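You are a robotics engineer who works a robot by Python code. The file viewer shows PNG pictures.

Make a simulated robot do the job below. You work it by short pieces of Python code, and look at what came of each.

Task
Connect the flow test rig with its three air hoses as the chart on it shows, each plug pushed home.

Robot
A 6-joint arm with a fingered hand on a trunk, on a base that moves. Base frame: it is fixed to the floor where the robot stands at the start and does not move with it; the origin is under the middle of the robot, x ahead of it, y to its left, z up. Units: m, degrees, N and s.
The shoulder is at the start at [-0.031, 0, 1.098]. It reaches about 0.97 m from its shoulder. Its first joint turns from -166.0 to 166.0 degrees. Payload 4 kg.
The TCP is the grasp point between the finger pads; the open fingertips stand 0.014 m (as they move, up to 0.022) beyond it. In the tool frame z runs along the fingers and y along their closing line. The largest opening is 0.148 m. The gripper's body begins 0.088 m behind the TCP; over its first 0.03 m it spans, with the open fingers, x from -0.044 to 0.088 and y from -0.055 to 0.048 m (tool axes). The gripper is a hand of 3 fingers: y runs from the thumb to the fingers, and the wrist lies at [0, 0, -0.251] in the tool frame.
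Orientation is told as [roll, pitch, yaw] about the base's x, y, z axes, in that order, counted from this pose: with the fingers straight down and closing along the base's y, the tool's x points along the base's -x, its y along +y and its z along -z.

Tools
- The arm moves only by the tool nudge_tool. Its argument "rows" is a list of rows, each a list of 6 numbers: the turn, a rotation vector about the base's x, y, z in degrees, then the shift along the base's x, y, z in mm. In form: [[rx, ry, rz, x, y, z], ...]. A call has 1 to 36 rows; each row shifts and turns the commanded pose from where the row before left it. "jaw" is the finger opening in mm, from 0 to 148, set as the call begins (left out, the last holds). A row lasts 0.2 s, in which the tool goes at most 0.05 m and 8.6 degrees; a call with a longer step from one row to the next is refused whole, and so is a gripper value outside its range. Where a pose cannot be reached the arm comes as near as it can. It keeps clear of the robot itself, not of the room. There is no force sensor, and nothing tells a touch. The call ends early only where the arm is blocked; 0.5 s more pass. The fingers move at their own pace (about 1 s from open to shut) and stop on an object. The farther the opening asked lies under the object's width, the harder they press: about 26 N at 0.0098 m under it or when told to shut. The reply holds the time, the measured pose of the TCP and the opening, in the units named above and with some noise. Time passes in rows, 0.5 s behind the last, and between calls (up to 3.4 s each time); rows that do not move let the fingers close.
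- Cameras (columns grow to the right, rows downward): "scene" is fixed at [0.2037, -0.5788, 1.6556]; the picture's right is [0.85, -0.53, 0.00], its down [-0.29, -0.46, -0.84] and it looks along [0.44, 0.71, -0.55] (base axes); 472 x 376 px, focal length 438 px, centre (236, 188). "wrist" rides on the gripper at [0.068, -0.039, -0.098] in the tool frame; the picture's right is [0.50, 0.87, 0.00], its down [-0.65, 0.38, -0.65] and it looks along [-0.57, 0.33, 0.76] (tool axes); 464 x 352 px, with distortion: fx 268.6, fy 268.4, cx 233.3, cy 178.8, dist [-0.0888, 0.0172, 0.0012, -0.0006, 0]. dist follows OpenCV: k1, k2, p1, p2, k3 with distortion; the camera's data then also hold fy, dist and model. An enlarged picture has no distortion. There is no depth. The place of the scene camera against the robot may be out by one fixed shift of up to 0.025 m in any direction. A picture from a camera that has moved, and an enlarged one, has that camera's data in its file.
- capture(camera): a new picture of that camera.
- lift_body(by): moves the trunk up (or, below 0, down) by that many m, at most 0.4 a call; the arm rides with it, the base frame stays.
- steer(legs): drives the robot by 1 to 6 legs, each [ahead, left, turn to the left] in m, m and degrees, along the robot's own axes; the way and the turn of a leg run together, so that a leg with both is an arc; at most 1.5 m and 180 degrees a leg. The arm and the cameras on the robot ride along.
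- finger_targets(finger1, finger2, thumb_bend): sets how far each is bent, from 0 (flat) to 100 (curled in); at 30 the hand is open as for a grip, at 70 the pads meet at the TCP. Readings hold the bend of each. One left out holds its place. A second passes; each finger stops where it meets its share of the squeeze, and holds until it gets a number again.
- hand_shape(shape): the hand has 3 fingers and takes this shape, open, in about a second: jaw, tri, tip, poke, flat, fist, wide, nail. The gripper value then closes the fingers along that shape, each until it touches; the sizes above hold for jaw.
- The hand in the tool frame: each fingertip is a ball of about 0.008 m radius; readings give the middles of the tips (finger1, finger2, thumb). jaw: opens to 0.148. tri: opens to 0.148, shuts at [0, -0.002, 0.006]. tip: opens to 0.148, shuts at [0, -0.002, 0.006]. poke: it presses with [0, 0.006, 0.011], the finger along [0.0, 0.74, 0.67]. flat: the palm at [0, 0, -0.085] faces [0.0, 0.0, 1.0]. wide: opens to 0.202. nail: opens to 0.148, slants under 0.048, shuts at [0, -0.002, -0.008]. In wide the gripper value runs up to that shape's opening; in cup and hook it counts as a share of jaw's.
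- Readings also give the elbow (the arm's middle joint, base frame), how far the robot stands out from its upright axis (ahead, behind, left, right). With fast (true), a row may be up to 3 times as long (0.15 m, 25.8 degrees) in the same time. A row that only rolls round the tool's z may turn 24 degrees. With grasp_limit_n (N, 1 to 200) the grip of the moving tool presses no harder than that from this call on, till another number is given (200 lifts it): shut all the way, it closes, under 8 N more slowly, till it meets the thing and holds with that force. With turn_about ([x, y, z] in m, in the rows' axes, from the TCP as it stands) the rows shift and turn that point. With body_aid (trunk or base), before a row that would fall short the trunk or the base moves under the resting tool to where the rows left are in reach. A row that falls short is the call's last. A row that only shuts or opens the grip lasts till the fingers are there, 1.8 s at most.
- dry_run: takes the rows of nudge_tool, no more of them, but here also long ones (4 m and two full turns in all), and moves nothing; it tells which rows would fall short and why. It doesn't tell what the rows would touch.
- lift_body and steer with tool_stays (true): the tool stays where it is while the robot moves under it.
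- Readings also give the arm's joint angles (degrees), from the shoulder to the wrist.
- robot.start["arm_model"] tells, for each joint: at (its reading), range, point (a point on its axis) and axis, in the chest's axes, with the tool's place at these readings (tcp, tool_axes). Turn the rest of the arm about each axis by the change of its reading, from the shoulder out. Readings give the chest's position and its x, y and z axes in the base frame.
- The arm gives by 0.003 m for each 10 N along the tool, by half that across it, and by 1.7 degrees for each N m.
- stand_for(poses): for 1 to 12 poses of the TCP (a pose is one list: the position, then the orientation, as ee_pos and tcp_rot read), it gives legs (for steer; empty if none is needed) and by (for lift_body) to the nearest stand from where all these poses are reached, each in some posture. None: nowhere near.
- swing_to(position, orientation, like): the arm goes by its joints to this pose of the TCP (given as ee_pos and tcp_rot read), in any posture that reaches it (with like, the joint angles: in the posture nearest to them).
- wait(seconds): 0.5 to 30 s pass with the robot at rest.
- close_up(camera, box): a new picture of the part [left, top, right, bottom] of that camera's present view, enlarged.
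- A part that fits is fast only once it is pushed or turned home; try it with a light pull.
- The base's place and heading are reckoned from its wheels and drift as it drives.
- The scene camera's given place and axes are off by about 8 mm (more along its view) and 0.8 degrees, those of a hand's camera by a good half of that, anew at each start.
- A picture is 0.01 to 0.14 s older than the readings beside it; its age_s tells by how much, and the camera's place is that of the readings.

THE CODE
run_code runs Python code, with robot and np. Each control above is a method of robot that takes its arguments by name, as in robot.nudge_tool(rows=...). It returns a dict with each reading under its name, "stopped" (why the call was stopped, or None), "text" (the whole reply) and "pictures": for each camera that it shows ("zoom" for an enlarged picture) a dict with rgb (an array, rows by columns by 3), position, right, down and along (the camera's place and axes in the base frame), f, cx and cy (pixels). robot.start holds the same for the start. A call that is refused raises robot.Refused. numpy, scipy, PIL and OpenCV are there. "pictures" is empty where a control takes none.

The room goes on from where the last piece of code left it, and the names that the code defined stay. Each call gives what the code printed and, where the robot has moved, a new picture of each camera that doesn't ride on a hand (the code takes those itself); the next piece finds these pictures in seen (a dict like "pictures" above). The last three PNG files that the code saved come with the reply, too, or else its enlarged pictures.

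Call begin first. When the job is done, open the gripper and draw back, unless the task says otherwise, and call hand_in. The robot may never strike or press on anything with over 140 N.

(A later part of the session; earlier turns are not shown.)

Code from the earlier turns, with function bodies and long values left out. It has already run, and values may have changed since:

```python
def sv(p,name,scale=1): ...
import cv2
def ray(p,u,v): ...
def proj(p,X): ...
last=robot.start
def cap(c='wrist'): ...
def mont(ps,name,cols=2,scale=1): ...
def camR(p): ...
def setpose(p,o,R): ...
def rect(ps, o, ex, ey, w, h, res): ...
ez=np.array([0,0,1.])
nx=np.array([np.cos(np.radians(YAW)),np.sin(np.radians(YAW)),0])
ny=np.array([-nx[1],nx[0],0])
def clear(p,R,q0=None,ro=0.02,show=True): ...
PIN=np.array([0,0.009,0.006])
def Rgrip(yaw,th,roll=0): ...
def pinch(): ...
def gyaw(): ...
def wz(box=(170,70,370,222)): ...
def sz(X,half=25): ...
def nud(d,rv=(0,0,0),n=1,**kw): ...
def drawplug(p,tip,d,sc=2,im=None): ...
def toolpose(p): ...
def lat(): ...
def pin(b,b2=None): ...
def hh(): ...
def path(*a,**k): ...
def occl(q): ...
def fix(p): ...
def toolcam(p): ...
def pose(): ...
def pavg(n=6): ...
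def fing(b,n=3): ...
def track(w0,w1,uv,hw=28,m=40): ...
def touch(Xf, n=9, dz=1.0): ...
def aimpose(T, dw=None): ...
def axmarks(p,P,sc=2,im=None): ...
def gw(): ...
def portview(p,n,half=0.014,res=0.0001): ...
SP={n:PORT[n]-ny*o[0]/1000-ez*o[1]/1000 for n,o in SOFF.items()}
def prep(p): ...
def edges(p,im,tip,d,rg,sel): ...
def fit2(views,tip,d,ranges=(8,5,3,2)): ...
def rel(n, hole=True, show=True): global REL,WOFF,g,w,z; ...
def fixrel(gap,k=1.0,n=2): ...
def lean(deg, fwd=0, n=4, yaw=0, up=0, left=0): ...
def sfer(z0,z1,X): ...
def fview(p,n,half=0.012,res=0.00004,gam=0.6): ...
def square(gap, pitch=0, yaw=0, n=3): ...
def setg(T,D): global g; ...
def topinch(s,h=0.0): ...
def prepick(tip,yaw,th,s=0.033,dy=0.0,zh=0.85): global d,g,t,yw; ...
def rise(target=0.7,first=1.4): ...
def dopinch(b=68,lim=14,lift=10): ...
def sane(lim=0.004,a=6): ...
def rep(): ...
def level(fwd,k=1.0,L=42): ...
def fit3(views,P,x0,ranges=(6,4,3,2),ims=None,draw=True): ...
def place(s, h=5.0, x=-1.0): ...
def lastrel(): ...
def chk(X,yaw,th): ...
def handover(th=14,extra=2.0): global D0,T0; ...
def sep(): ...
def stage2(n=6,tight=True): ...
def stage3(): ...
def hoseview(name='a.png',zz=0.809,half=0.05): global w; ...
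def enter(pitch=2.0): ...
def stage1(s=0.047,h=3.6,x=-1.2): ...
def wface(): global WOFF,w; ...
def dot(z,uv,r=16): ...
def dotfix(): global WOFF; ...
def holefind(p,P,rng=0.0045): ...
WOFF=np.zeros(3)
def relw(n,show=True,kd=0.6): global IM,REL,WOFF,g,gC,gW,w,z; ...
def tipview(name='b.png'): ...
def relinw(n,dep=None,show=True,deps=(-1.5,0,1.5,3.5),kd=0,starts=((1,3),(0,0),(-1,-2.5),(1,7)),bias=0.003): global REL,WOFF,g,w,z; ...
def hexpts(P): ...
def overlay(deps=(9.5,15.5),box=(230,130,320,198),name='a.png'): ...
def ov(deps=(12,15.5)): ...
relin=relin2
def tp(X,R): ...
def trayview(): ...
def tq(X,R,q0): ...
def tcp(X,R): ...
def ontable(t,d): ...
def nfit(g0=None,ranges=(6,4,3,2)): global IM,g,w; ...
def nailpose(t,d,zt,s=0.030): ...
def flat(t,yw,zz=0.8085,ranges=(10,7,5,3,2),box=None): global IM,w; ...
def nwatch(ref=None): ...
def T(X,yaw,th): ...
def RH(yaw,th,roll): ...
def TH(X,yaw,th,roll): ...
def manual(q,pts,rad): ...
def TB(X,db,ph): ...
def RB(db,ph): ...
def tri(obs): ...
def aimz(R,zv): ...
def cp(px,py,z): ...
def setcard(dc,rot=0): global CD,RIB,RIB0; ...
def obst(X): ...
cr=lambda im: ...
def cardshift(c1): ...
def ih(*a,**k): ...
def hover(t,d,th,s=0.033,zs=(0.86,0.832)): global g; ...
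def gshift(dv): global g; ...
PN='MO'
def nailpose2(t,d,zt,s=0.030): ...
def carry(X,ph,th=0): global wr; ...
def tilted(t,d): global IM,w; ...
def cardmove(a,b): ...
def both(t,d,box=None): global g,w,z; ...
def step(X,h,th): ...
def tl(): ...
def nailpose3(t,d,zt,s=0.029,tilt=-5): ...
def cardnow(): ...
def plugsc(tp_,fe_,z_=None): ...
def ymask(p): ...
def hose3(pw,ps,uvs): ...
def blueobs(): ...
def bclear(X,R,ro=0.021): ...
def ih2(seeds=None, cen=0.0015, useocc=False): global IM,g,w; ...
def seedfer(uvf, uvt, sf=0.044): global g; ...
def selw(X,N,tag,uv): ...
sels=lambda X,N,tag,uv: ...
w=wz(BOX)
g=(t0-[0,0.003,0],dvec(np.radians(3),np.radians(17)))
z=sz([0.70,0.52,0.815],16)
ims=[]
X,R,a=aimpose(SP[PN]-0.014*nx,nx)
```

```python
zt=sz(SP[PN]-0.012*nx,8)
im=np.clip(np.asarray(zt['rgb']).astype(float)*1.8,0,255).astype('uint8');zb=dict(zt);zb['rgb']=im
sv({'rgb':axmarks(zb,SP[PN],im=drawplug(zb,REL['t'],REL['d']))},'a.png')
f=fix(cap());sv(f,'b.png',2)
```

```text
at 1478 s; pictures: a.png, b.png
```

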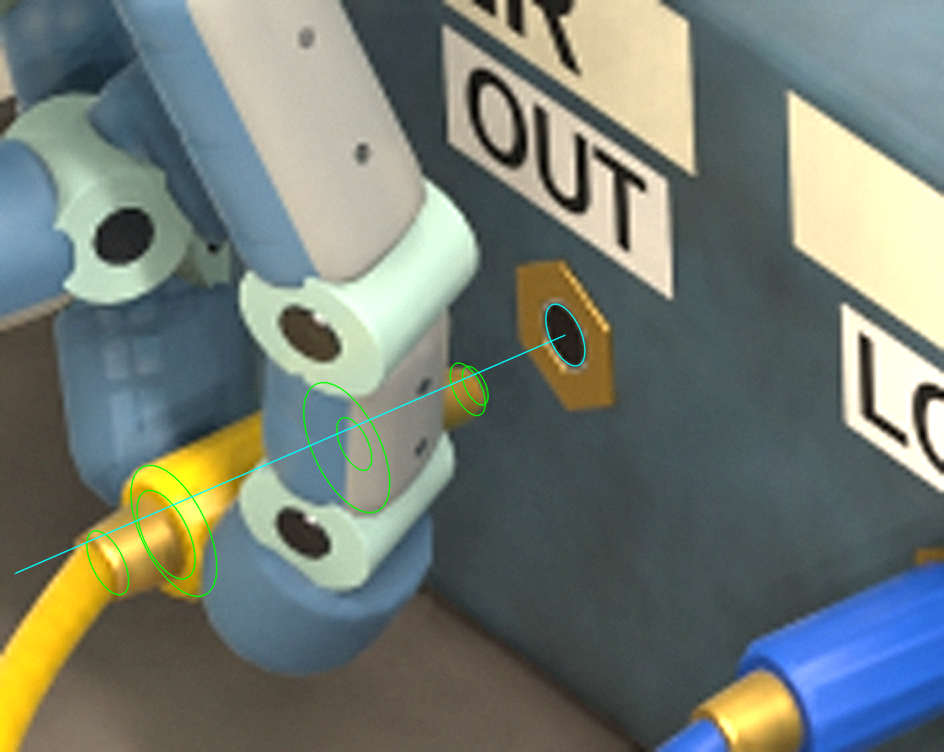

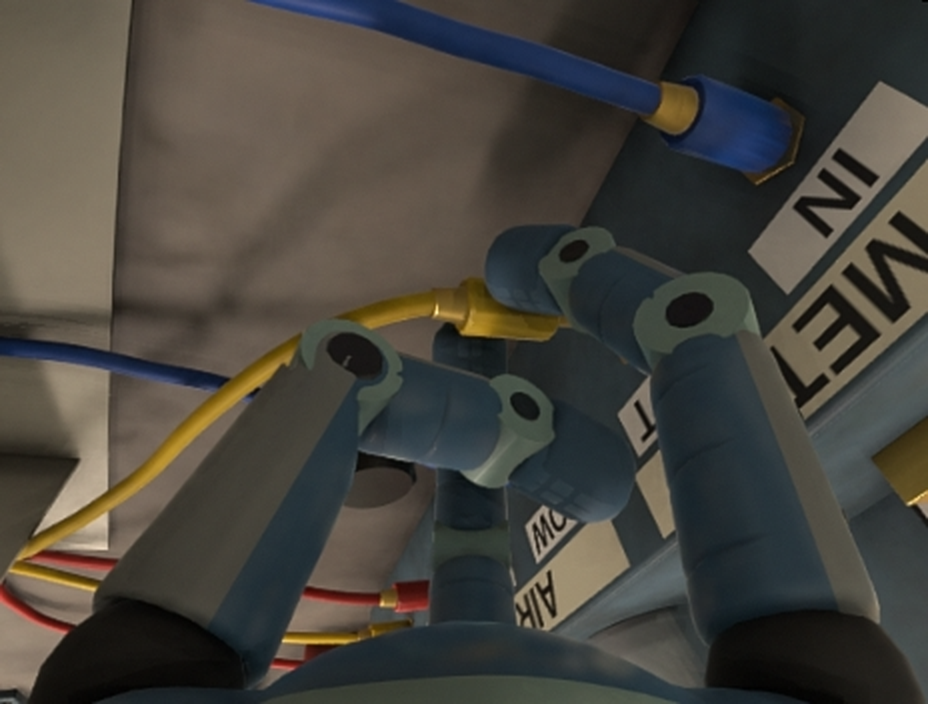

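```python
P=SP[PN];LB=(250,140,380,239)
wa=wz(LB)
nud(8*ny,n=3)
wb=wz(LB);dy,dz,sc=holefind(wb,P-WOFF);print(dy,dz,sc)
def rface(p,off=None):
    p2=setpose(p,p['position']+(WOFF if off is None else off),camR(p))
    im=rect([p2],P+0.02*ny+0.045*ez,-ny,-ez,0.06,0.06,0.0001);return im
ia,ib=rface(wa),rface(wb)
for i_ in (ia,ib):cv2.circle(i_,(200,450),36,(0,255,255),1)
mont([np.clip(ia*1.8,0,255),np.clip(ib*1.8,0,255)],'a.png');print(lat())
```

```text
-0.0008 0.0004 1.3246895352997317
L r12.7 l-0.6 z7.2 | R r16.3 l-0.1 z8.8 | sep 25.0
at 1479 s; pictures: scene, a.png
```

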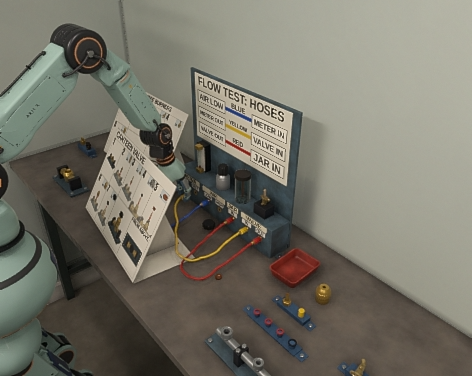

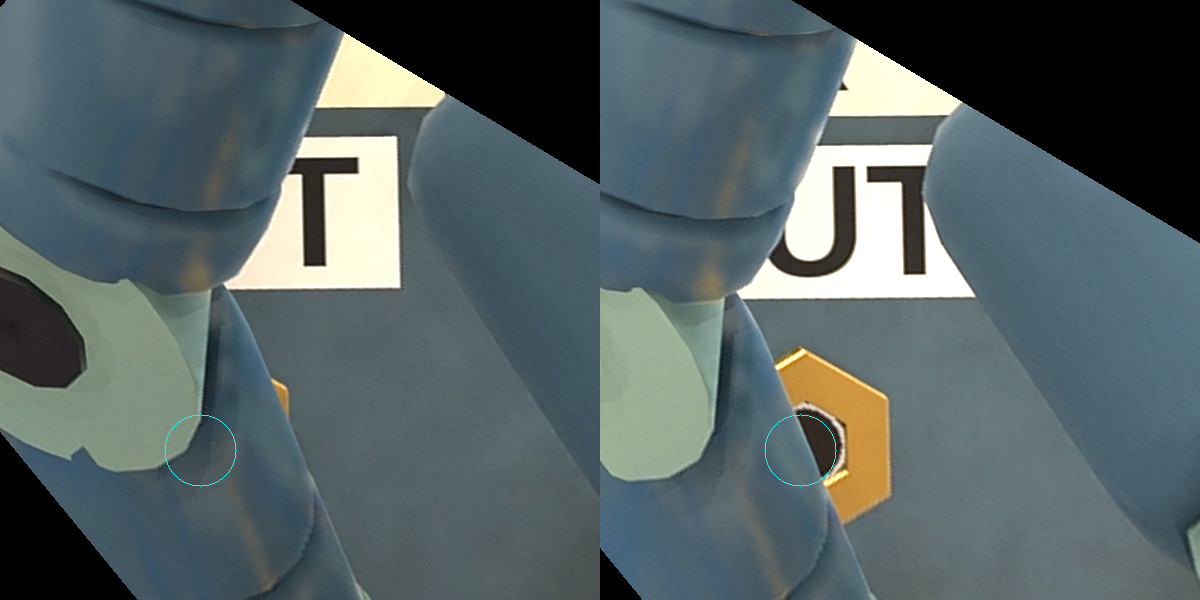

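```python
def fpt(u,v): return P+0.02*ny+0.045*ez-u*1e-4*ny-v*1e-4*ez
wb2=setpose(wb,wb['position']+WOFF,camR(wb))
uvh=proj(wb2,fpt(208,446));uvT=proj(wb2,fpt(314,274))
r=fpt(208,446)-wb2['position'];r/=np.linalg.norm(r);o=P-fpt(208,446);o=o-r*(o@r)
wb3=setpose(wb2,wb2['position']+o,camR(wb2))
zt=sz(P+0.012*ez-0.005*ny,6);sv({'rgb':axmarks(zt,P)},'a.png')
print(o,r@nx,r@ny,r[2])
```

```text
[ 0.      0.0007 -0.0005] 0.6135211572932427 -0.5422921292831746 -0.574030518414379
at 1479 s; pictures: a.png
```

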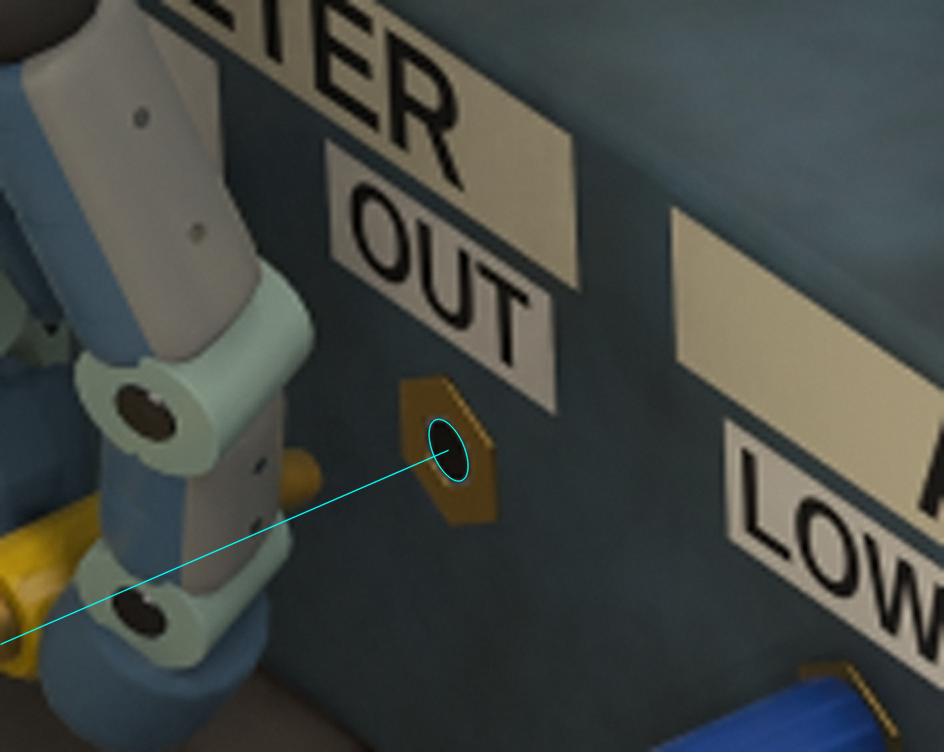

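```python
TF=tri([(wb3,uvT),(zt,(507/2,364/2))]);print('T foot rel. hole',((TF-P)@np.c_[nx,ny,ez]*1e3).round(1))
dT=float(np.clip((TF-P)@nx,0,0.002))
o_,d_=ray(wb3,*uvT);TF=o_+d_*((P+dT*nx-o_)@nx)/(d_@nx);print(((TF-P)@np.c_[nx,ny,ez]*1e3).round(1))
def rT(p):
    return rect([p],TF+0.008*ny+0.012*ez,-ny,-ez,0.016,0.02,0.0001)
REFT=rT(wb3)[90:160,50:110].astype('float32')
def labfind(p,Pq=None,rng=None):
    # like holefind, but by the foot of the T on the label; Pq is where the hole is expected
    off=P-Pq;p2=setpose(p,p['position']+off,camR(p));im=rT(p2).astype('float32')
    S=cv2.matchTemplate(im,REFT,cv2.TM_CCOEFF_NORMED);i,j=np.unravel_index(S.argmax(),S.shape)
    Tw=TF-(j-50)*1e-4*ny-(i-90)*1e-4*ez;r=Tw-p2['position'];r/=np.linalg.norm(r);o=TF-Tw;o=o-r*(o@r)
    r2=P-p2['position'];r2/=np.linalg.norm(r2);e=-o;e=e-r2*(e@nx)/(r2@nx)
    return e@ny,e[2],S.max()
print(labfind(wa,P-WOFF),labfind(wb,P-WOFF),holefind(wb,P-WOFF))
def rel3(show=True,dep=None):
    global w,z,g,WOFF,REL
    P=SP[PN];w=wz((195,112,365,241));z=sz(P-0.022*nx,12)
    dy,dz,sc=labfind(w,P-WOFF);Pw=P-WOFF+dy*ny+dz*ez;r=Pw-w['position'];r/=np.linalg.norm(r)
    if sc>0.8: o=P-Pw;WOFF=o-r*(o@r)
    w2=setpose(w,w['position']+WOFF,camR(w));p,R=toolpose(w2);t,d=p+R@g[0],R@g[1];occ=occl(toolcam(w))
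    def selw(X,N,tag,uv):
        ii=np.clip(np.round(uv).astype(int),0,[463,351]);s_=(t-X)@d;lower=(N@R[:,0])<0
        return ((occ[ii[:,1],ii[:,0]]==0)|np.isin(tag,['fer','fer0','fer1'])|((tag=='sleeve')&lower))&((X-P)@nx<-0.001)&~((tag=='nose')&(s_<0.009))&(tag!='tip')
    def sels(X,N,tag,uv):
        s_=(t-X)@d
        return np.isin(tag,['fer','fer0','fer1'])|((tag=='sleeve')&(N[:,2]>0)&(s_>0.024))|(np.isin(tag,['nose','tip'])&(s_<0.005)&((X-P)@nx<-0.001))
    r=t-0.03*d-w2['position'];r/=np.linalg.norm(r)
    t,d,ims,s2=max((fit2([(w2,selw),(z,sels)],t+k*r,d) for k in (-0.002,0,0.002)),key=lambda r:r[3])
    g=(R.T@(t-p),R.T@d);e=t-P
    REL=dict(gap=-e@nx,left=e@ny,up=e[2],yaw=np.degrees(np.arcsin(d@ny)),pitch=np.degrees(np.arcsin(d[2])),t=t,d=d)
    print('REL gap %.1f left %.1f up %.1f yaw %.1f pitch %.1f score %.0f lab %.2f'%(REL['gap']*1e3,REL['left']*1e3,REL['up']*1e3,REL['yaw'],REL['pitch'],s2,sc),(WOFF*1e3).round(1),hh(),lat())
    if show: sv({'rgb':axmarks(w2,P,im=ims[0])},'a.png');sv({'rgb':np.clip(axmarks(z,P,im=ims[1])*1.5,0,255)},'b.png')
nud(-8*ny+1.5*ez+3*nx,n=3);rel3()
```

```text
T foot rel. hole [  0.5 -11.2  16.6]
[  0.5 -11.1  16.8]
(np.float64(-0.0008128047072917678), np.float64(0.0013207135076669495), np.float32(0.9949627)) (np.float64(-0.0007790364729647157), np.float64(0.00036762375967884487), np.float32(0.99887437)) (np.float64(-0.0008), np.float64(0.0004), np.float64(1.3246895352997317))
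REL gap 8.7 left 1.3 up 2.4 yaw 4.1 pitch 7.5 score 41 lab 0.99 [-0.1  0.8 -0.6] h 3.9 s 33.4 L r12.6 l-0.4 z6.1 | R r17.8 l0.1 z8.4 | sep 26.3
at 1480 s; pictures: scene, a.png, b.png
```

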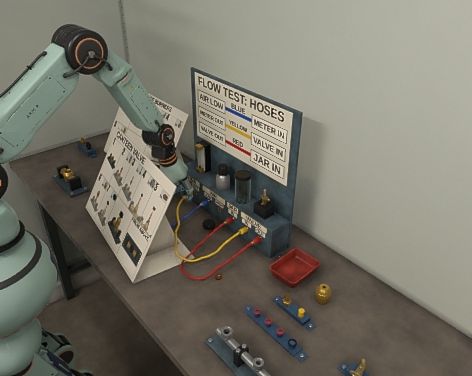

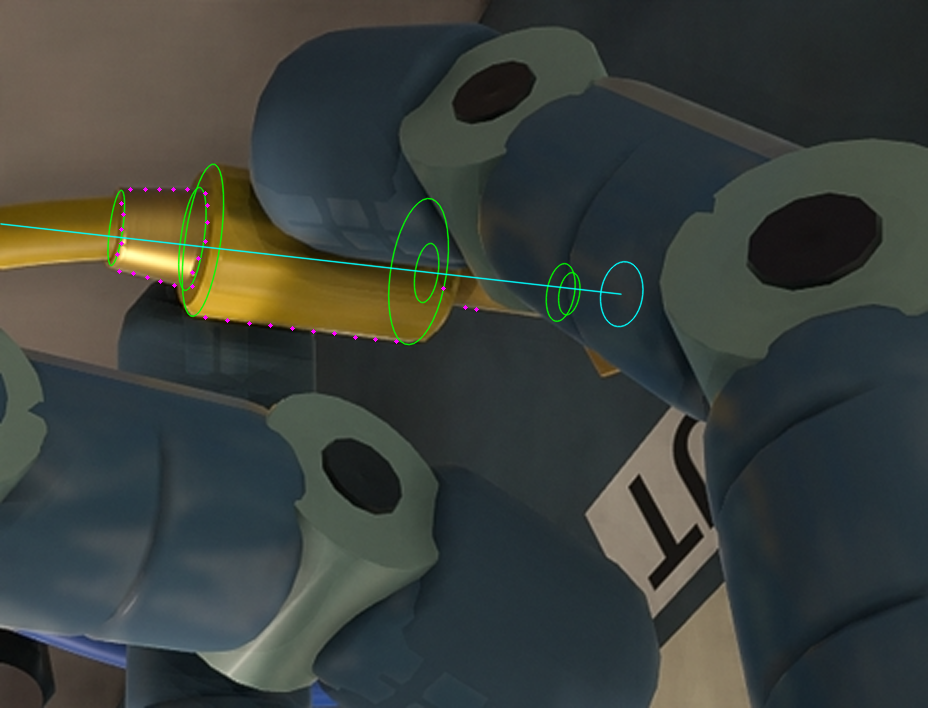

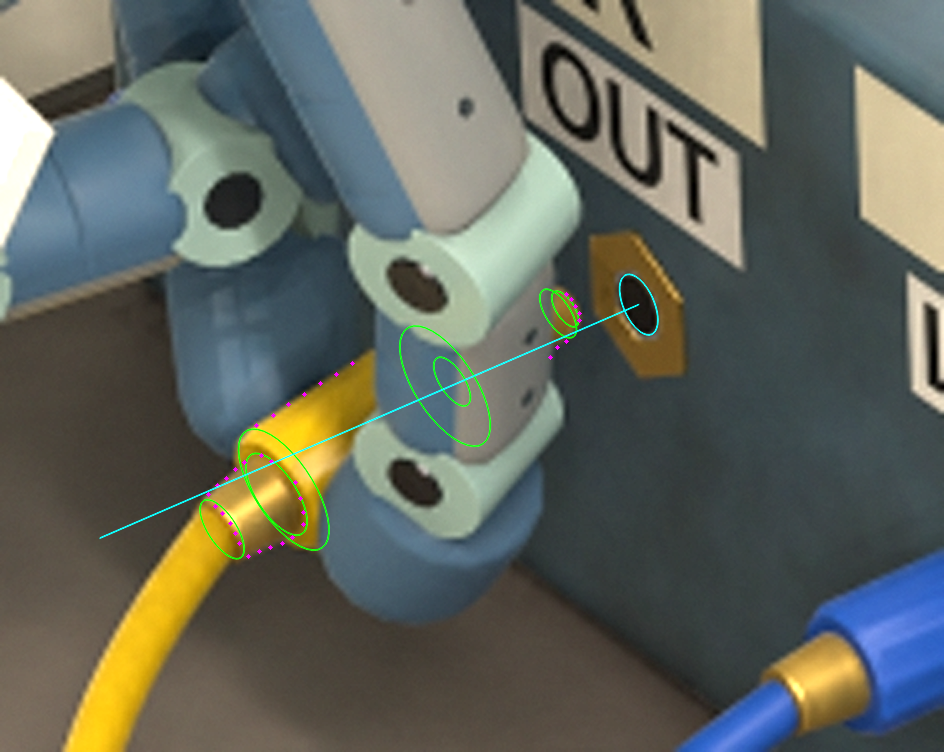

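```python
cardnow()
for pit,yw_ in ((7.5,4),(4,3),(2,2),(4,5)):
  dw=nx+np.tan(np.radians(yw_))*ny+np.tan(np.radians(pit))*ez;dw/=np.linalg.norm(dw)
  for gap in (-0.002,-0.005):
    X,R,a=aimpose(SP[PN]-gap*nx,dw);print(pit,yw_,gap,X.round(4),a.round(1),(np.array(bclear(X,R,ro=0.015))*1e3).round(1))
```

```text
card moved [array([-12.3,  -6.9]), array([-10.7,  -3.5])]
7.5 4 -0.002 [0.7271 0.5474 0.8473] [-2.6 14.5] [17.1 23.6  7.3]
7.5 4 -0.005 [0.7301 0.5479 0.8473] [-2.6 14.5] [17.1 24.7  4.3]
4 3 -0.002 [0.7272 0.5479 0.8494] [-3.5 10.9] [18.  25.   3.6]
4 3 -0.005 [0.7302 0.5484 0.8494] [-3.5 10.9] [18.  26.2  0.6]
2 2 -0.002 [0.7273 0.5484 0.8505] [-4.5  8.8] [18.4 25.8  1.1]
2 2 -0.005 [0.7303 0.5489 0.8505] [-4.5  8.8] [18.4 27.1 -1.9]
4 5 -0.002 [0.7273 0.5468 0.8494] [-1.5 10.9] [18.6 25.2  5. ]
4 5 -0.005 [0.7303 0.5472 0.8494] [-1.5 10.9] [18.6 26.3  2. ]
at 1483 s; pictures: 3200_zoom.png
```

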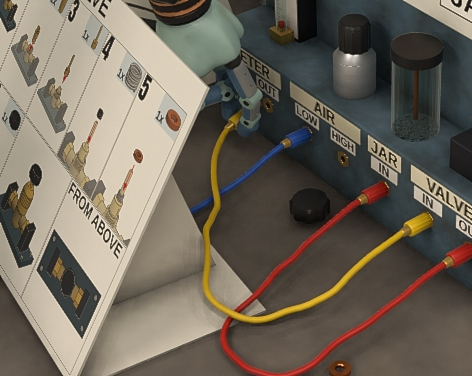

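```python
square(0.003,pitch=5,yaw=3.5,n=3);rel3()
```

```text
REL gap 2.2 left 1.1 up 3.5 yaw 6.2 pitch 9.7 score 42 lab 0.99 [-0.9 -0.7 -0.4] h 4.2 s 33.2 L r11.6 l-2.2 z6.1 | R r19.0 l0.9 z8.3 | sep 25.1
at 1488 s; pictures: scene, a.png, b.png
```

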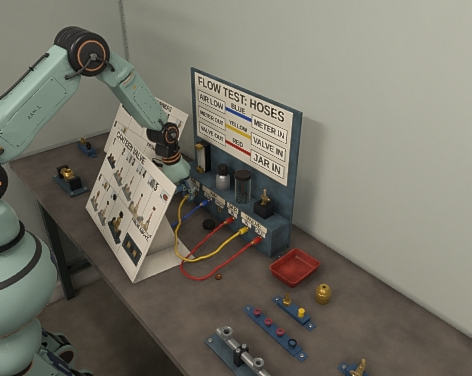

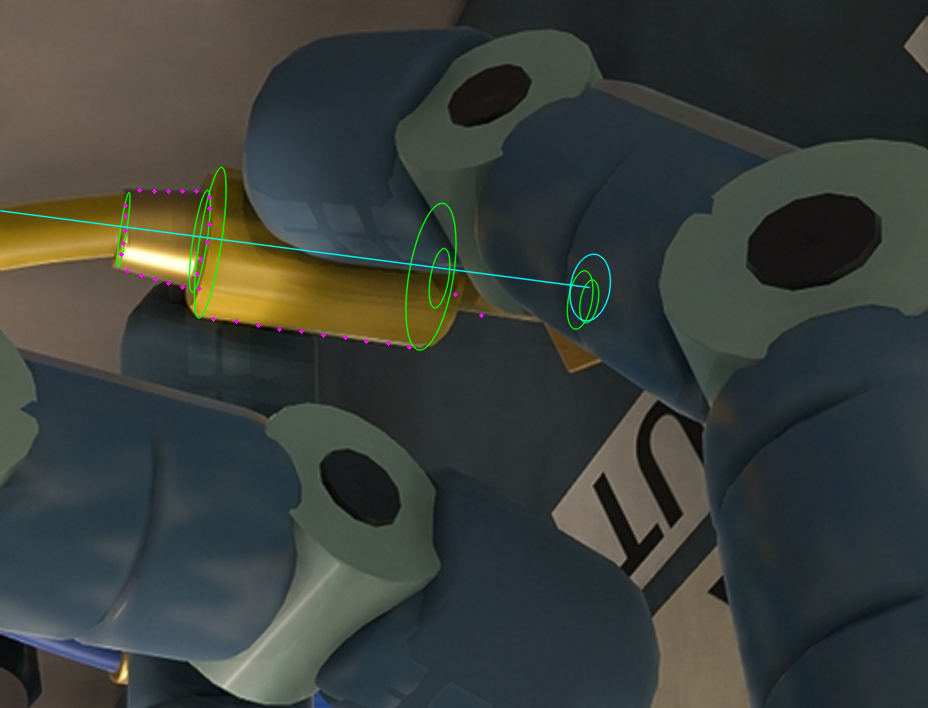

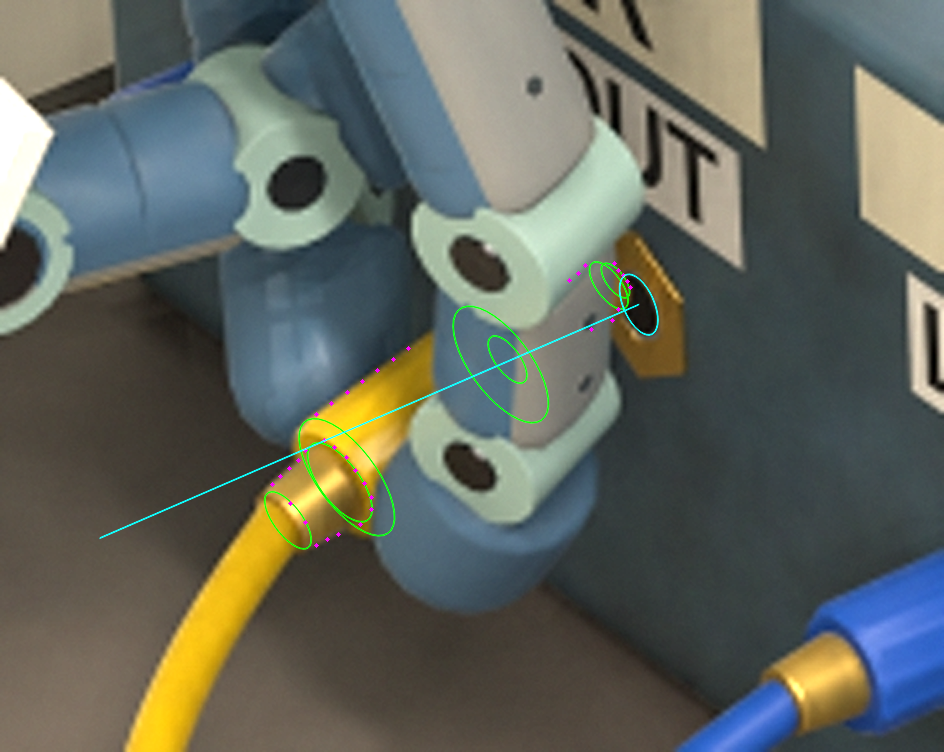

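```python
nud(-6*nx-2*ny,n=2)
z1=sz([0.635,0.41,0.81],28);sv(z1,'a.png',2)
w1=wz((0,170,190,314));sv({'rgb':np.clip(np.asarray(w1['rgb'])*1.5,0,255)},'b.png',2)
```

```text
at 1493 s; pictures: scene, a.png, b.png
```

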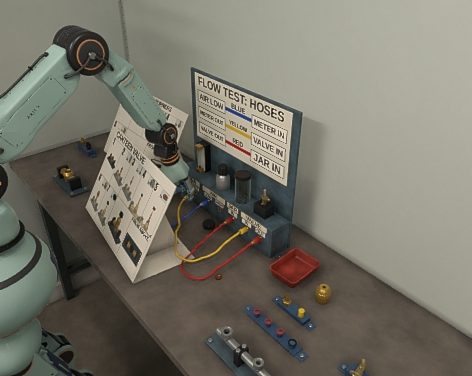

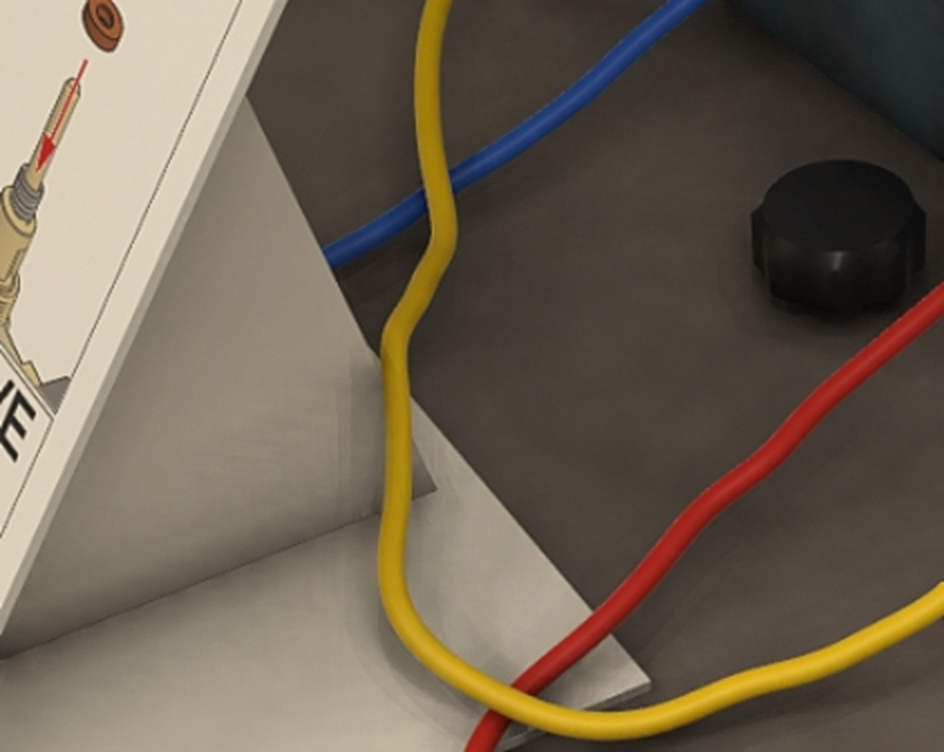

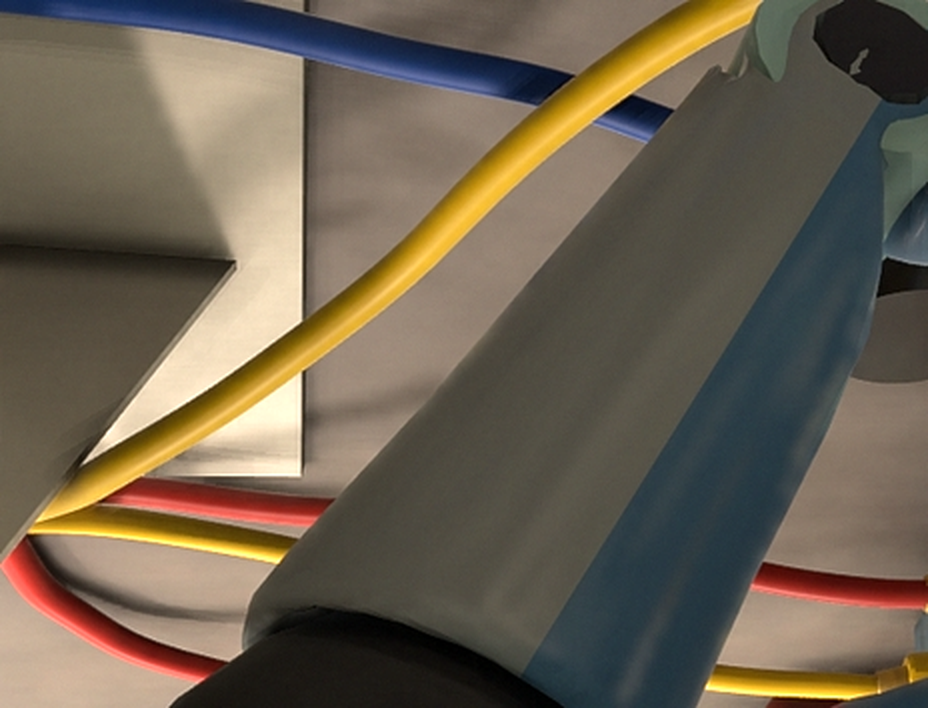

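```python
rel3();print(np.degrees(np.arcsin(g[1][2])),np.degrees(np.arctan2(g[1][0],g[1][1])),gyaw(),np.degrees(np.arcsin(pose()[1][2,1])))
```

```text
REL gap 7.3 left -0.7 up 4.6 yaw 5.1 pitch 12.8 score 46 lab 0.99 [-0.   0.9 -0.6] h 4.4 s 33.7 L r11.6 l-2.2 z6.1 | R r19.0 l0.9 z8.3 | sep 25.1
-1.0142547550374814 16.652512055889723 -3.271452462537823 12.379295546812598
at 1497 s; pictures: a.png, b.png
```

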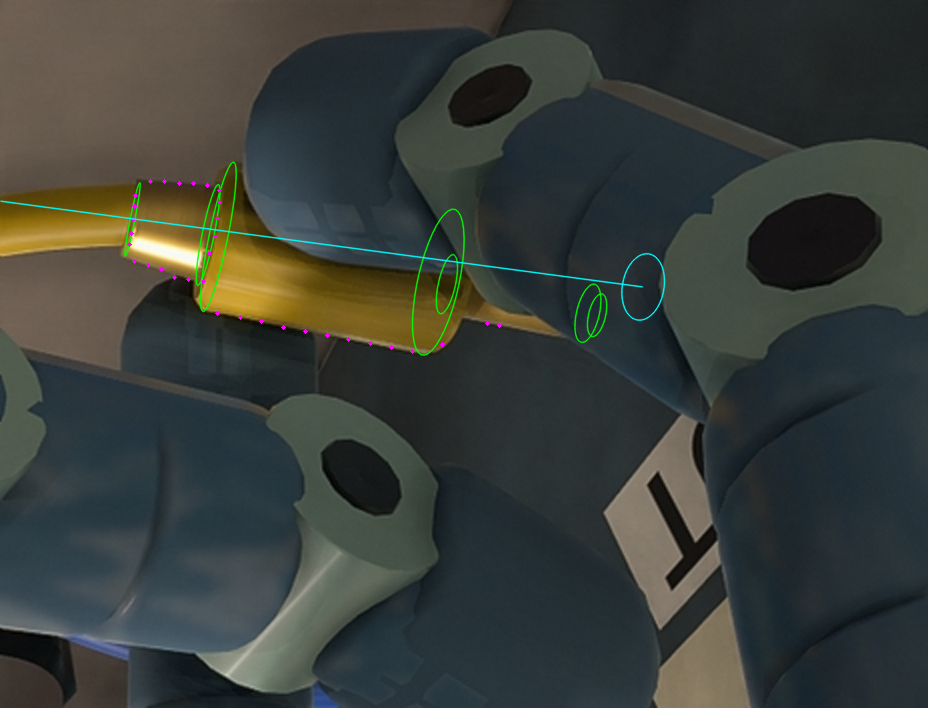

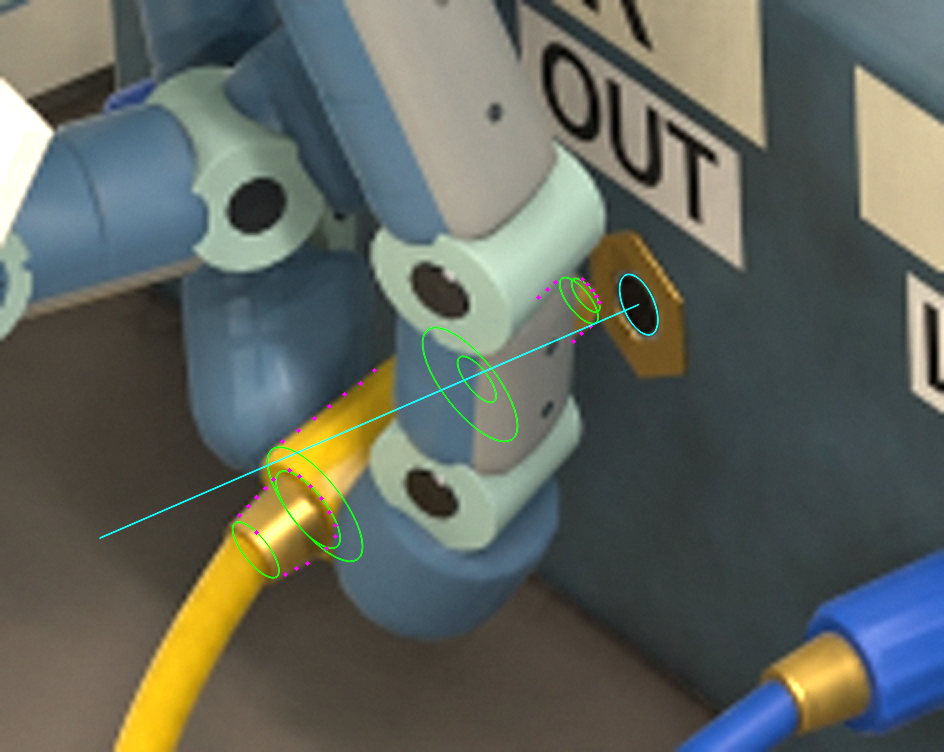

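```python
rel3(show=False)
if abs(REL['left'])>0.005 or abs(REL['up'])>0.009 or sep()<23.5: raise RuntimeError('changed')
nud(1000*((REL['gap']-0.0015)*nx-REL['left']*ny-(REL['up']+0.0005)*ez),n=3);rel3(show=False);print(last['time'])
if max(abs(REL['left']),abs(REL['up']+0.0004))>0.0008:
    nud(1000*((REL['gap']-0.0012)*nx-REL['left']*ny-(REL['up']+0.0005)*ez),n=1);rel3(show=False)
if max(abs(REL['left']),abs(REL['up']+0.0004))<0.0011:
    # go in along the plug's own axis, more or less
    fw=(REL['gap']+0.0028)*1000
    nud(fw*nx+(-0.7*REL['left']*1000+0.04*fw)*ny+(-0.7*(REL['up']*1000+0.2)+0.12*fw)*ez,n=2)
rel3();print(last['time'],(np.array(bclear(pinch(),pose()[1],ro=0.015))*1e3).round(1))
```

```text
REL gap 7.0 left -0.6 up 3.9 yaw 5.2 pitch 11.8 score 45 lab 0.99 [-0.   0.9 -0.6] h 4.6 s 33.9 L r11.6 l-2.2 z6.1 | R r19.0 l0.9 z8.3 | sep 25.1
REL gap 1.5 left -0.1 up -2.5 yaw 5.7 pitch 9.6 score 44 lab 0.99 [-0.   1.6 -1.2] h 5.9 s 34.3 L r11.6 l-2.2 z6.1 | R r19.0 l0.9 z8.3 | sep 25.1
1504.2
REL gap 1.2 left 0.5 up 0.2 yaw 6.4 pitch 10.4 score 40 lab 0.99 [-0.4  0.7 -0.9] h 5.3 s 34.2 L r11.6 l-2.2 z6.1 | R r19.0 l0.9 z8.3 | sep 25.1
REL gap -2.6 left -0.1 up -0.2 yaw 5.4 pitch 8.9 score 38 lab 0.99 [-1.1 -1.  -0.4] h 5.0 s 33.9 L r11.6 l-2.2 z6.1 | R r19.0 l0.9 z8.3 | sep 25.1
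1505.4 [18.3 24.7  6.2]
at 1506 s; pictures: scene, a.png, b.png
```

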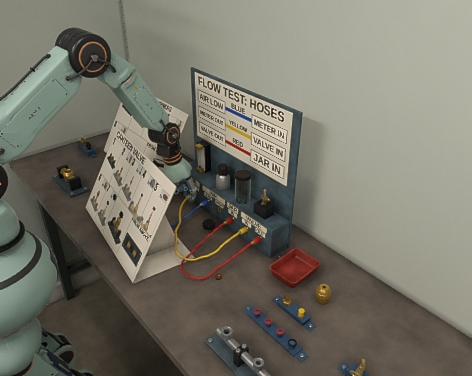

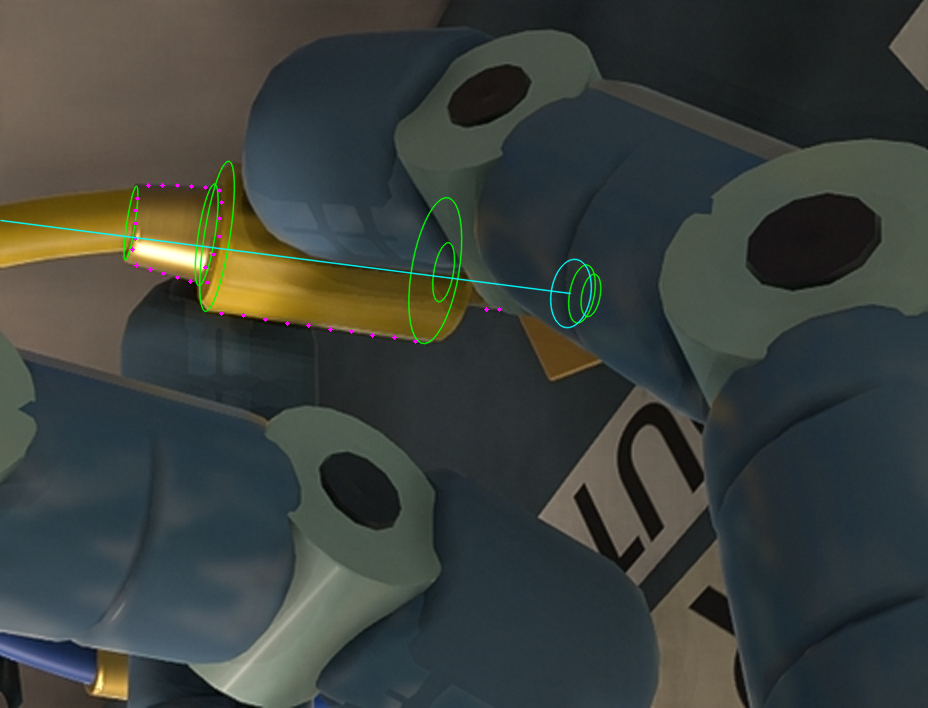

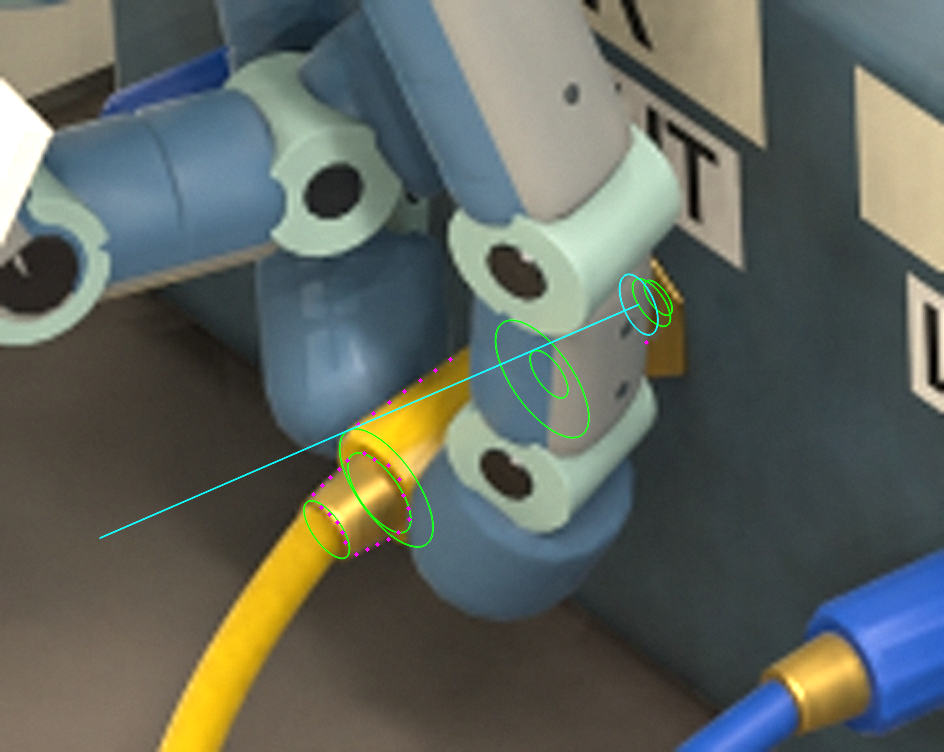

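```python
w2=setpose(w,w['position']+WOFF,camR(w))
TF0,REFT0=TF.copy(),REFT.copy()
TF=TF0+0.0085*ny   # under the U
REFT=rT(w2)[90:160,50:110].astype('float32');sv({'rgb':rT(w2)},'c.png',3)
lean(1.8,fwd=1.2,up=3.8,left=1.2,n=4)
p,R=toolpose(fix(cap()));dd=nx+0.05*ny+0.04*ez;dd/=np.linalg.norm(dd);setg(P+0.003*nx,dd)
rel3();print(last['time'],(np.array(bclear(pinch(),pose()[1],ro=0.015))*1e3).round(1))
```

```text
REL gap -3.7 left 0.1 up 0.1 yaw 4.8 pitch 3.8 score 38 lab 0.99 [-0.3  0.2 -0.5] h 4.0 s 35.0 L r10.7 l-0.2 z5.0 | R r18.2 l-0.1 z8.9 | sep 25.5
1506.8 [19.7 26.4  5.8]
at 1507 s; pictures: scene, c.png, a.png, b.png
```

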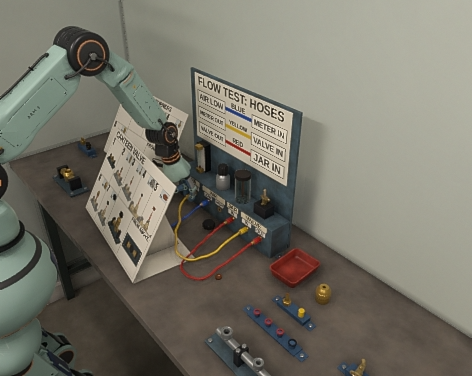

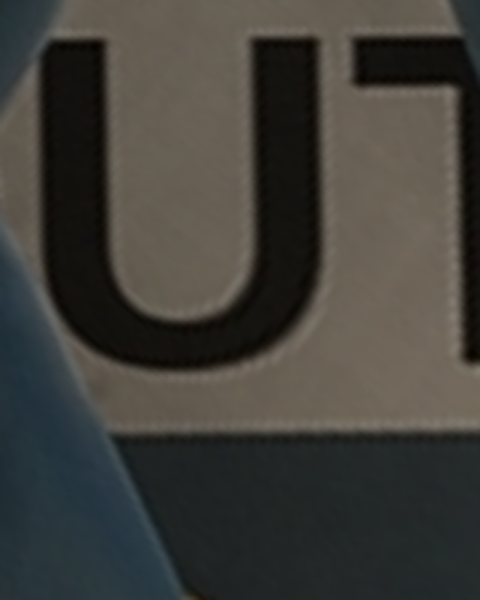

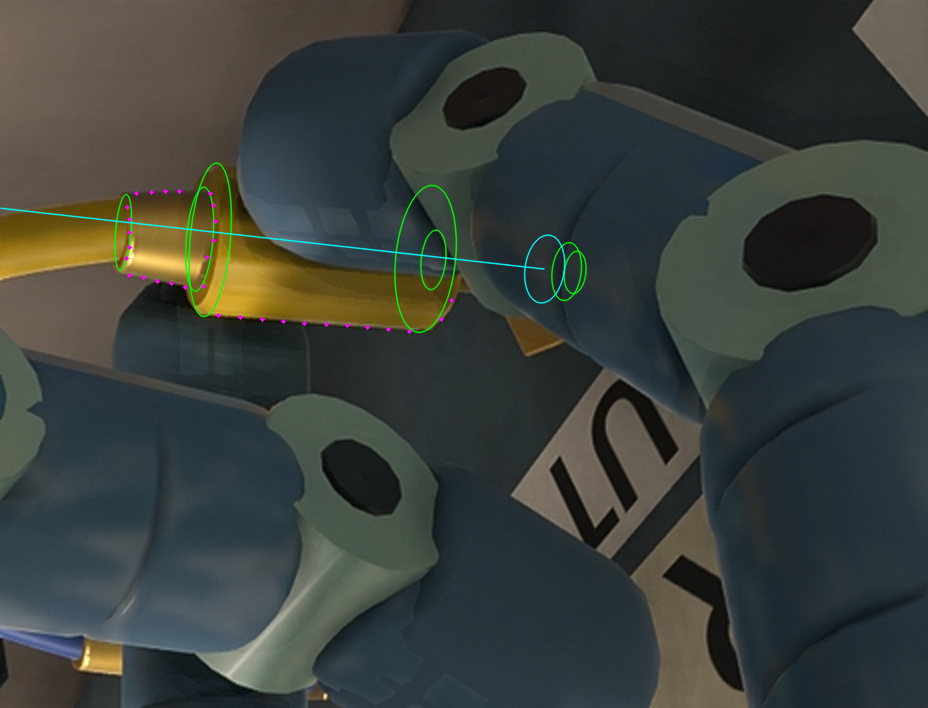

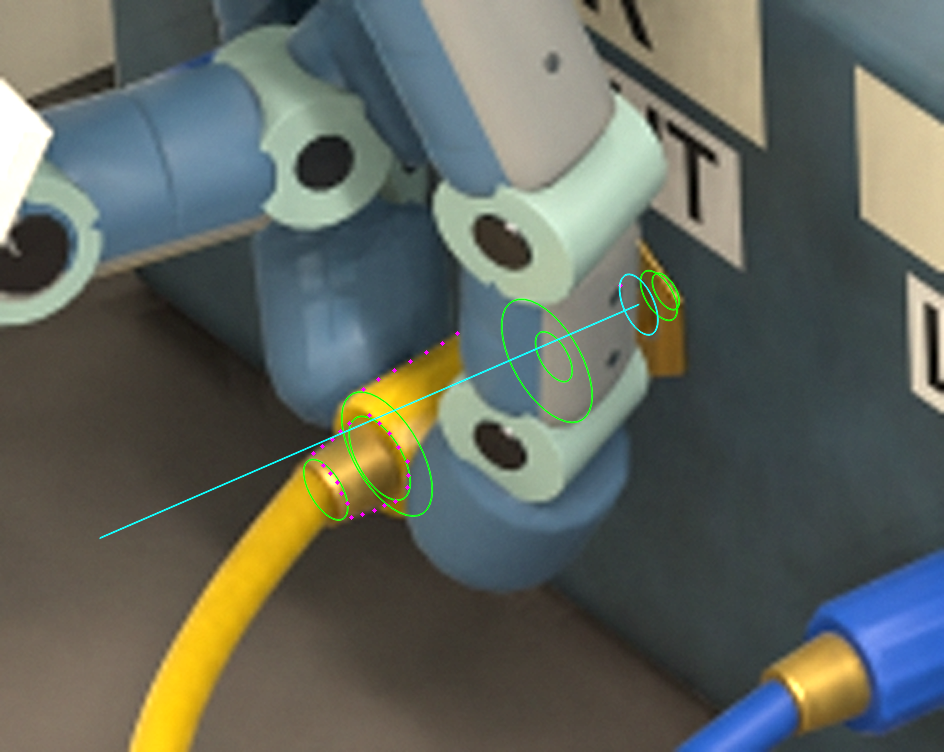

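```python
nud(2.5*nx+1.4*ny+1.0*ez,n=2)
dd=nx+0.045*ny+0.04*ez;dd/=np.linalg.norm(dd);setg(P+0.005*nx,dd)
rel3();print(last['time'],(np.array(bclear(pinch(),pose()[1],ro=0.015))*1e3).round(1))
```

```text
REL gap -4.9 left 0.1 up -0.1 yaw 3.0 pitch 2.2 score 37 lab 1.00 [-0.1  0.7 -0.6] h 4.9 s 35.7 L r10.7 l-0.2 z5.0 | R r18.5 l-1.5 z9.0 | sep 26.4
1507.8 [19.4 26.4  4.9]
at 1508 s; pictures: scene, a.png, b.png
```

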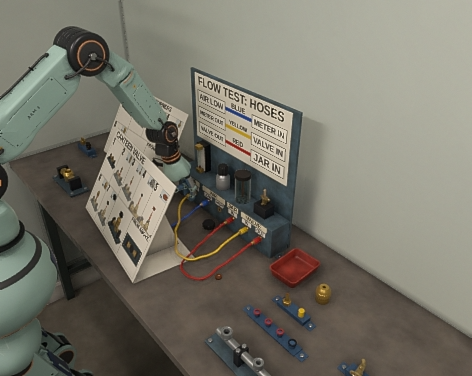

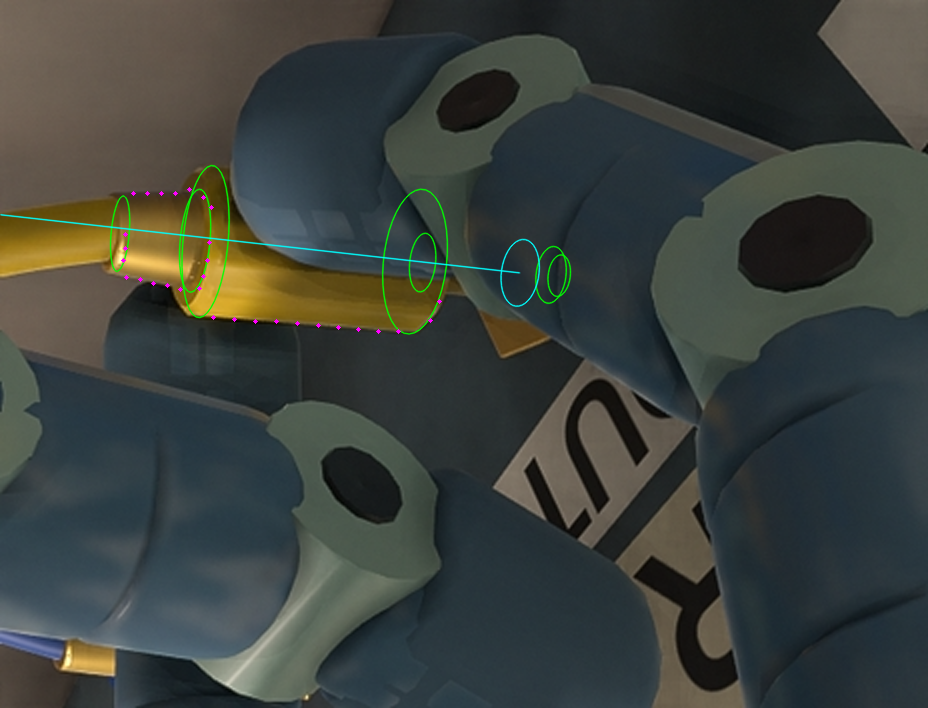

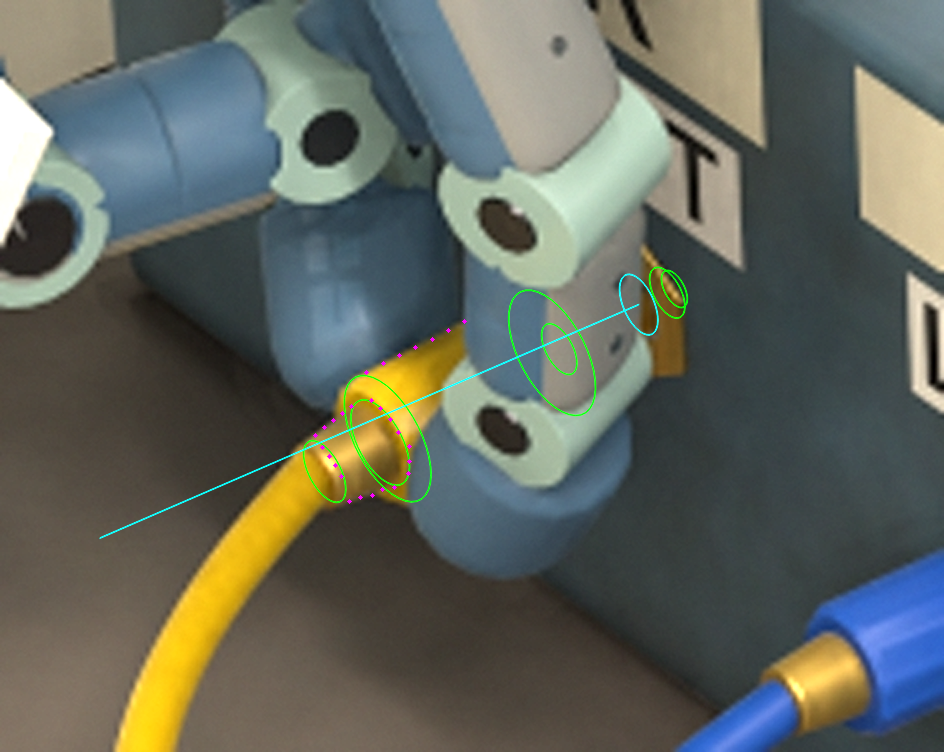

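```python
nud(1.0*nx);nud(-1.8*nx)
pin(65.5);pin(63.5);nud(-4*nx,n=2)
dd=nx+0.08*ny+0.08*ez;dd/=np.linalg.norm(dd);setg(P+0.0045*dd,dd)
relin(PN,4.3,deps=(-1,0.5))
```

```text
pin 65.5 65.5 [65.0, 66.0, 99.0] L r17.9 l-0.6 z4.8 | R r15.9 l-1.5 z5.7 | sep 29.9 1510.5
pin 63.5 63.5 [63.0, 63.0, 100.0] L r21.5 l-0.8 z5.9 | R r20.7 l-1.8 z5.8 | sep 37.1 1511.8
IN depth 2.4 yaw 2.9 pitch 4.4 (hex 1.58, score 18) x -4.1 h 7.5 s 32.8 L r21.5 l-0.8 z5.9 | R r20.7 l-1.8 z5.8 | sep 37.1 face 32.0
at 1513 s; pictures: scene, a.png, b.png
```

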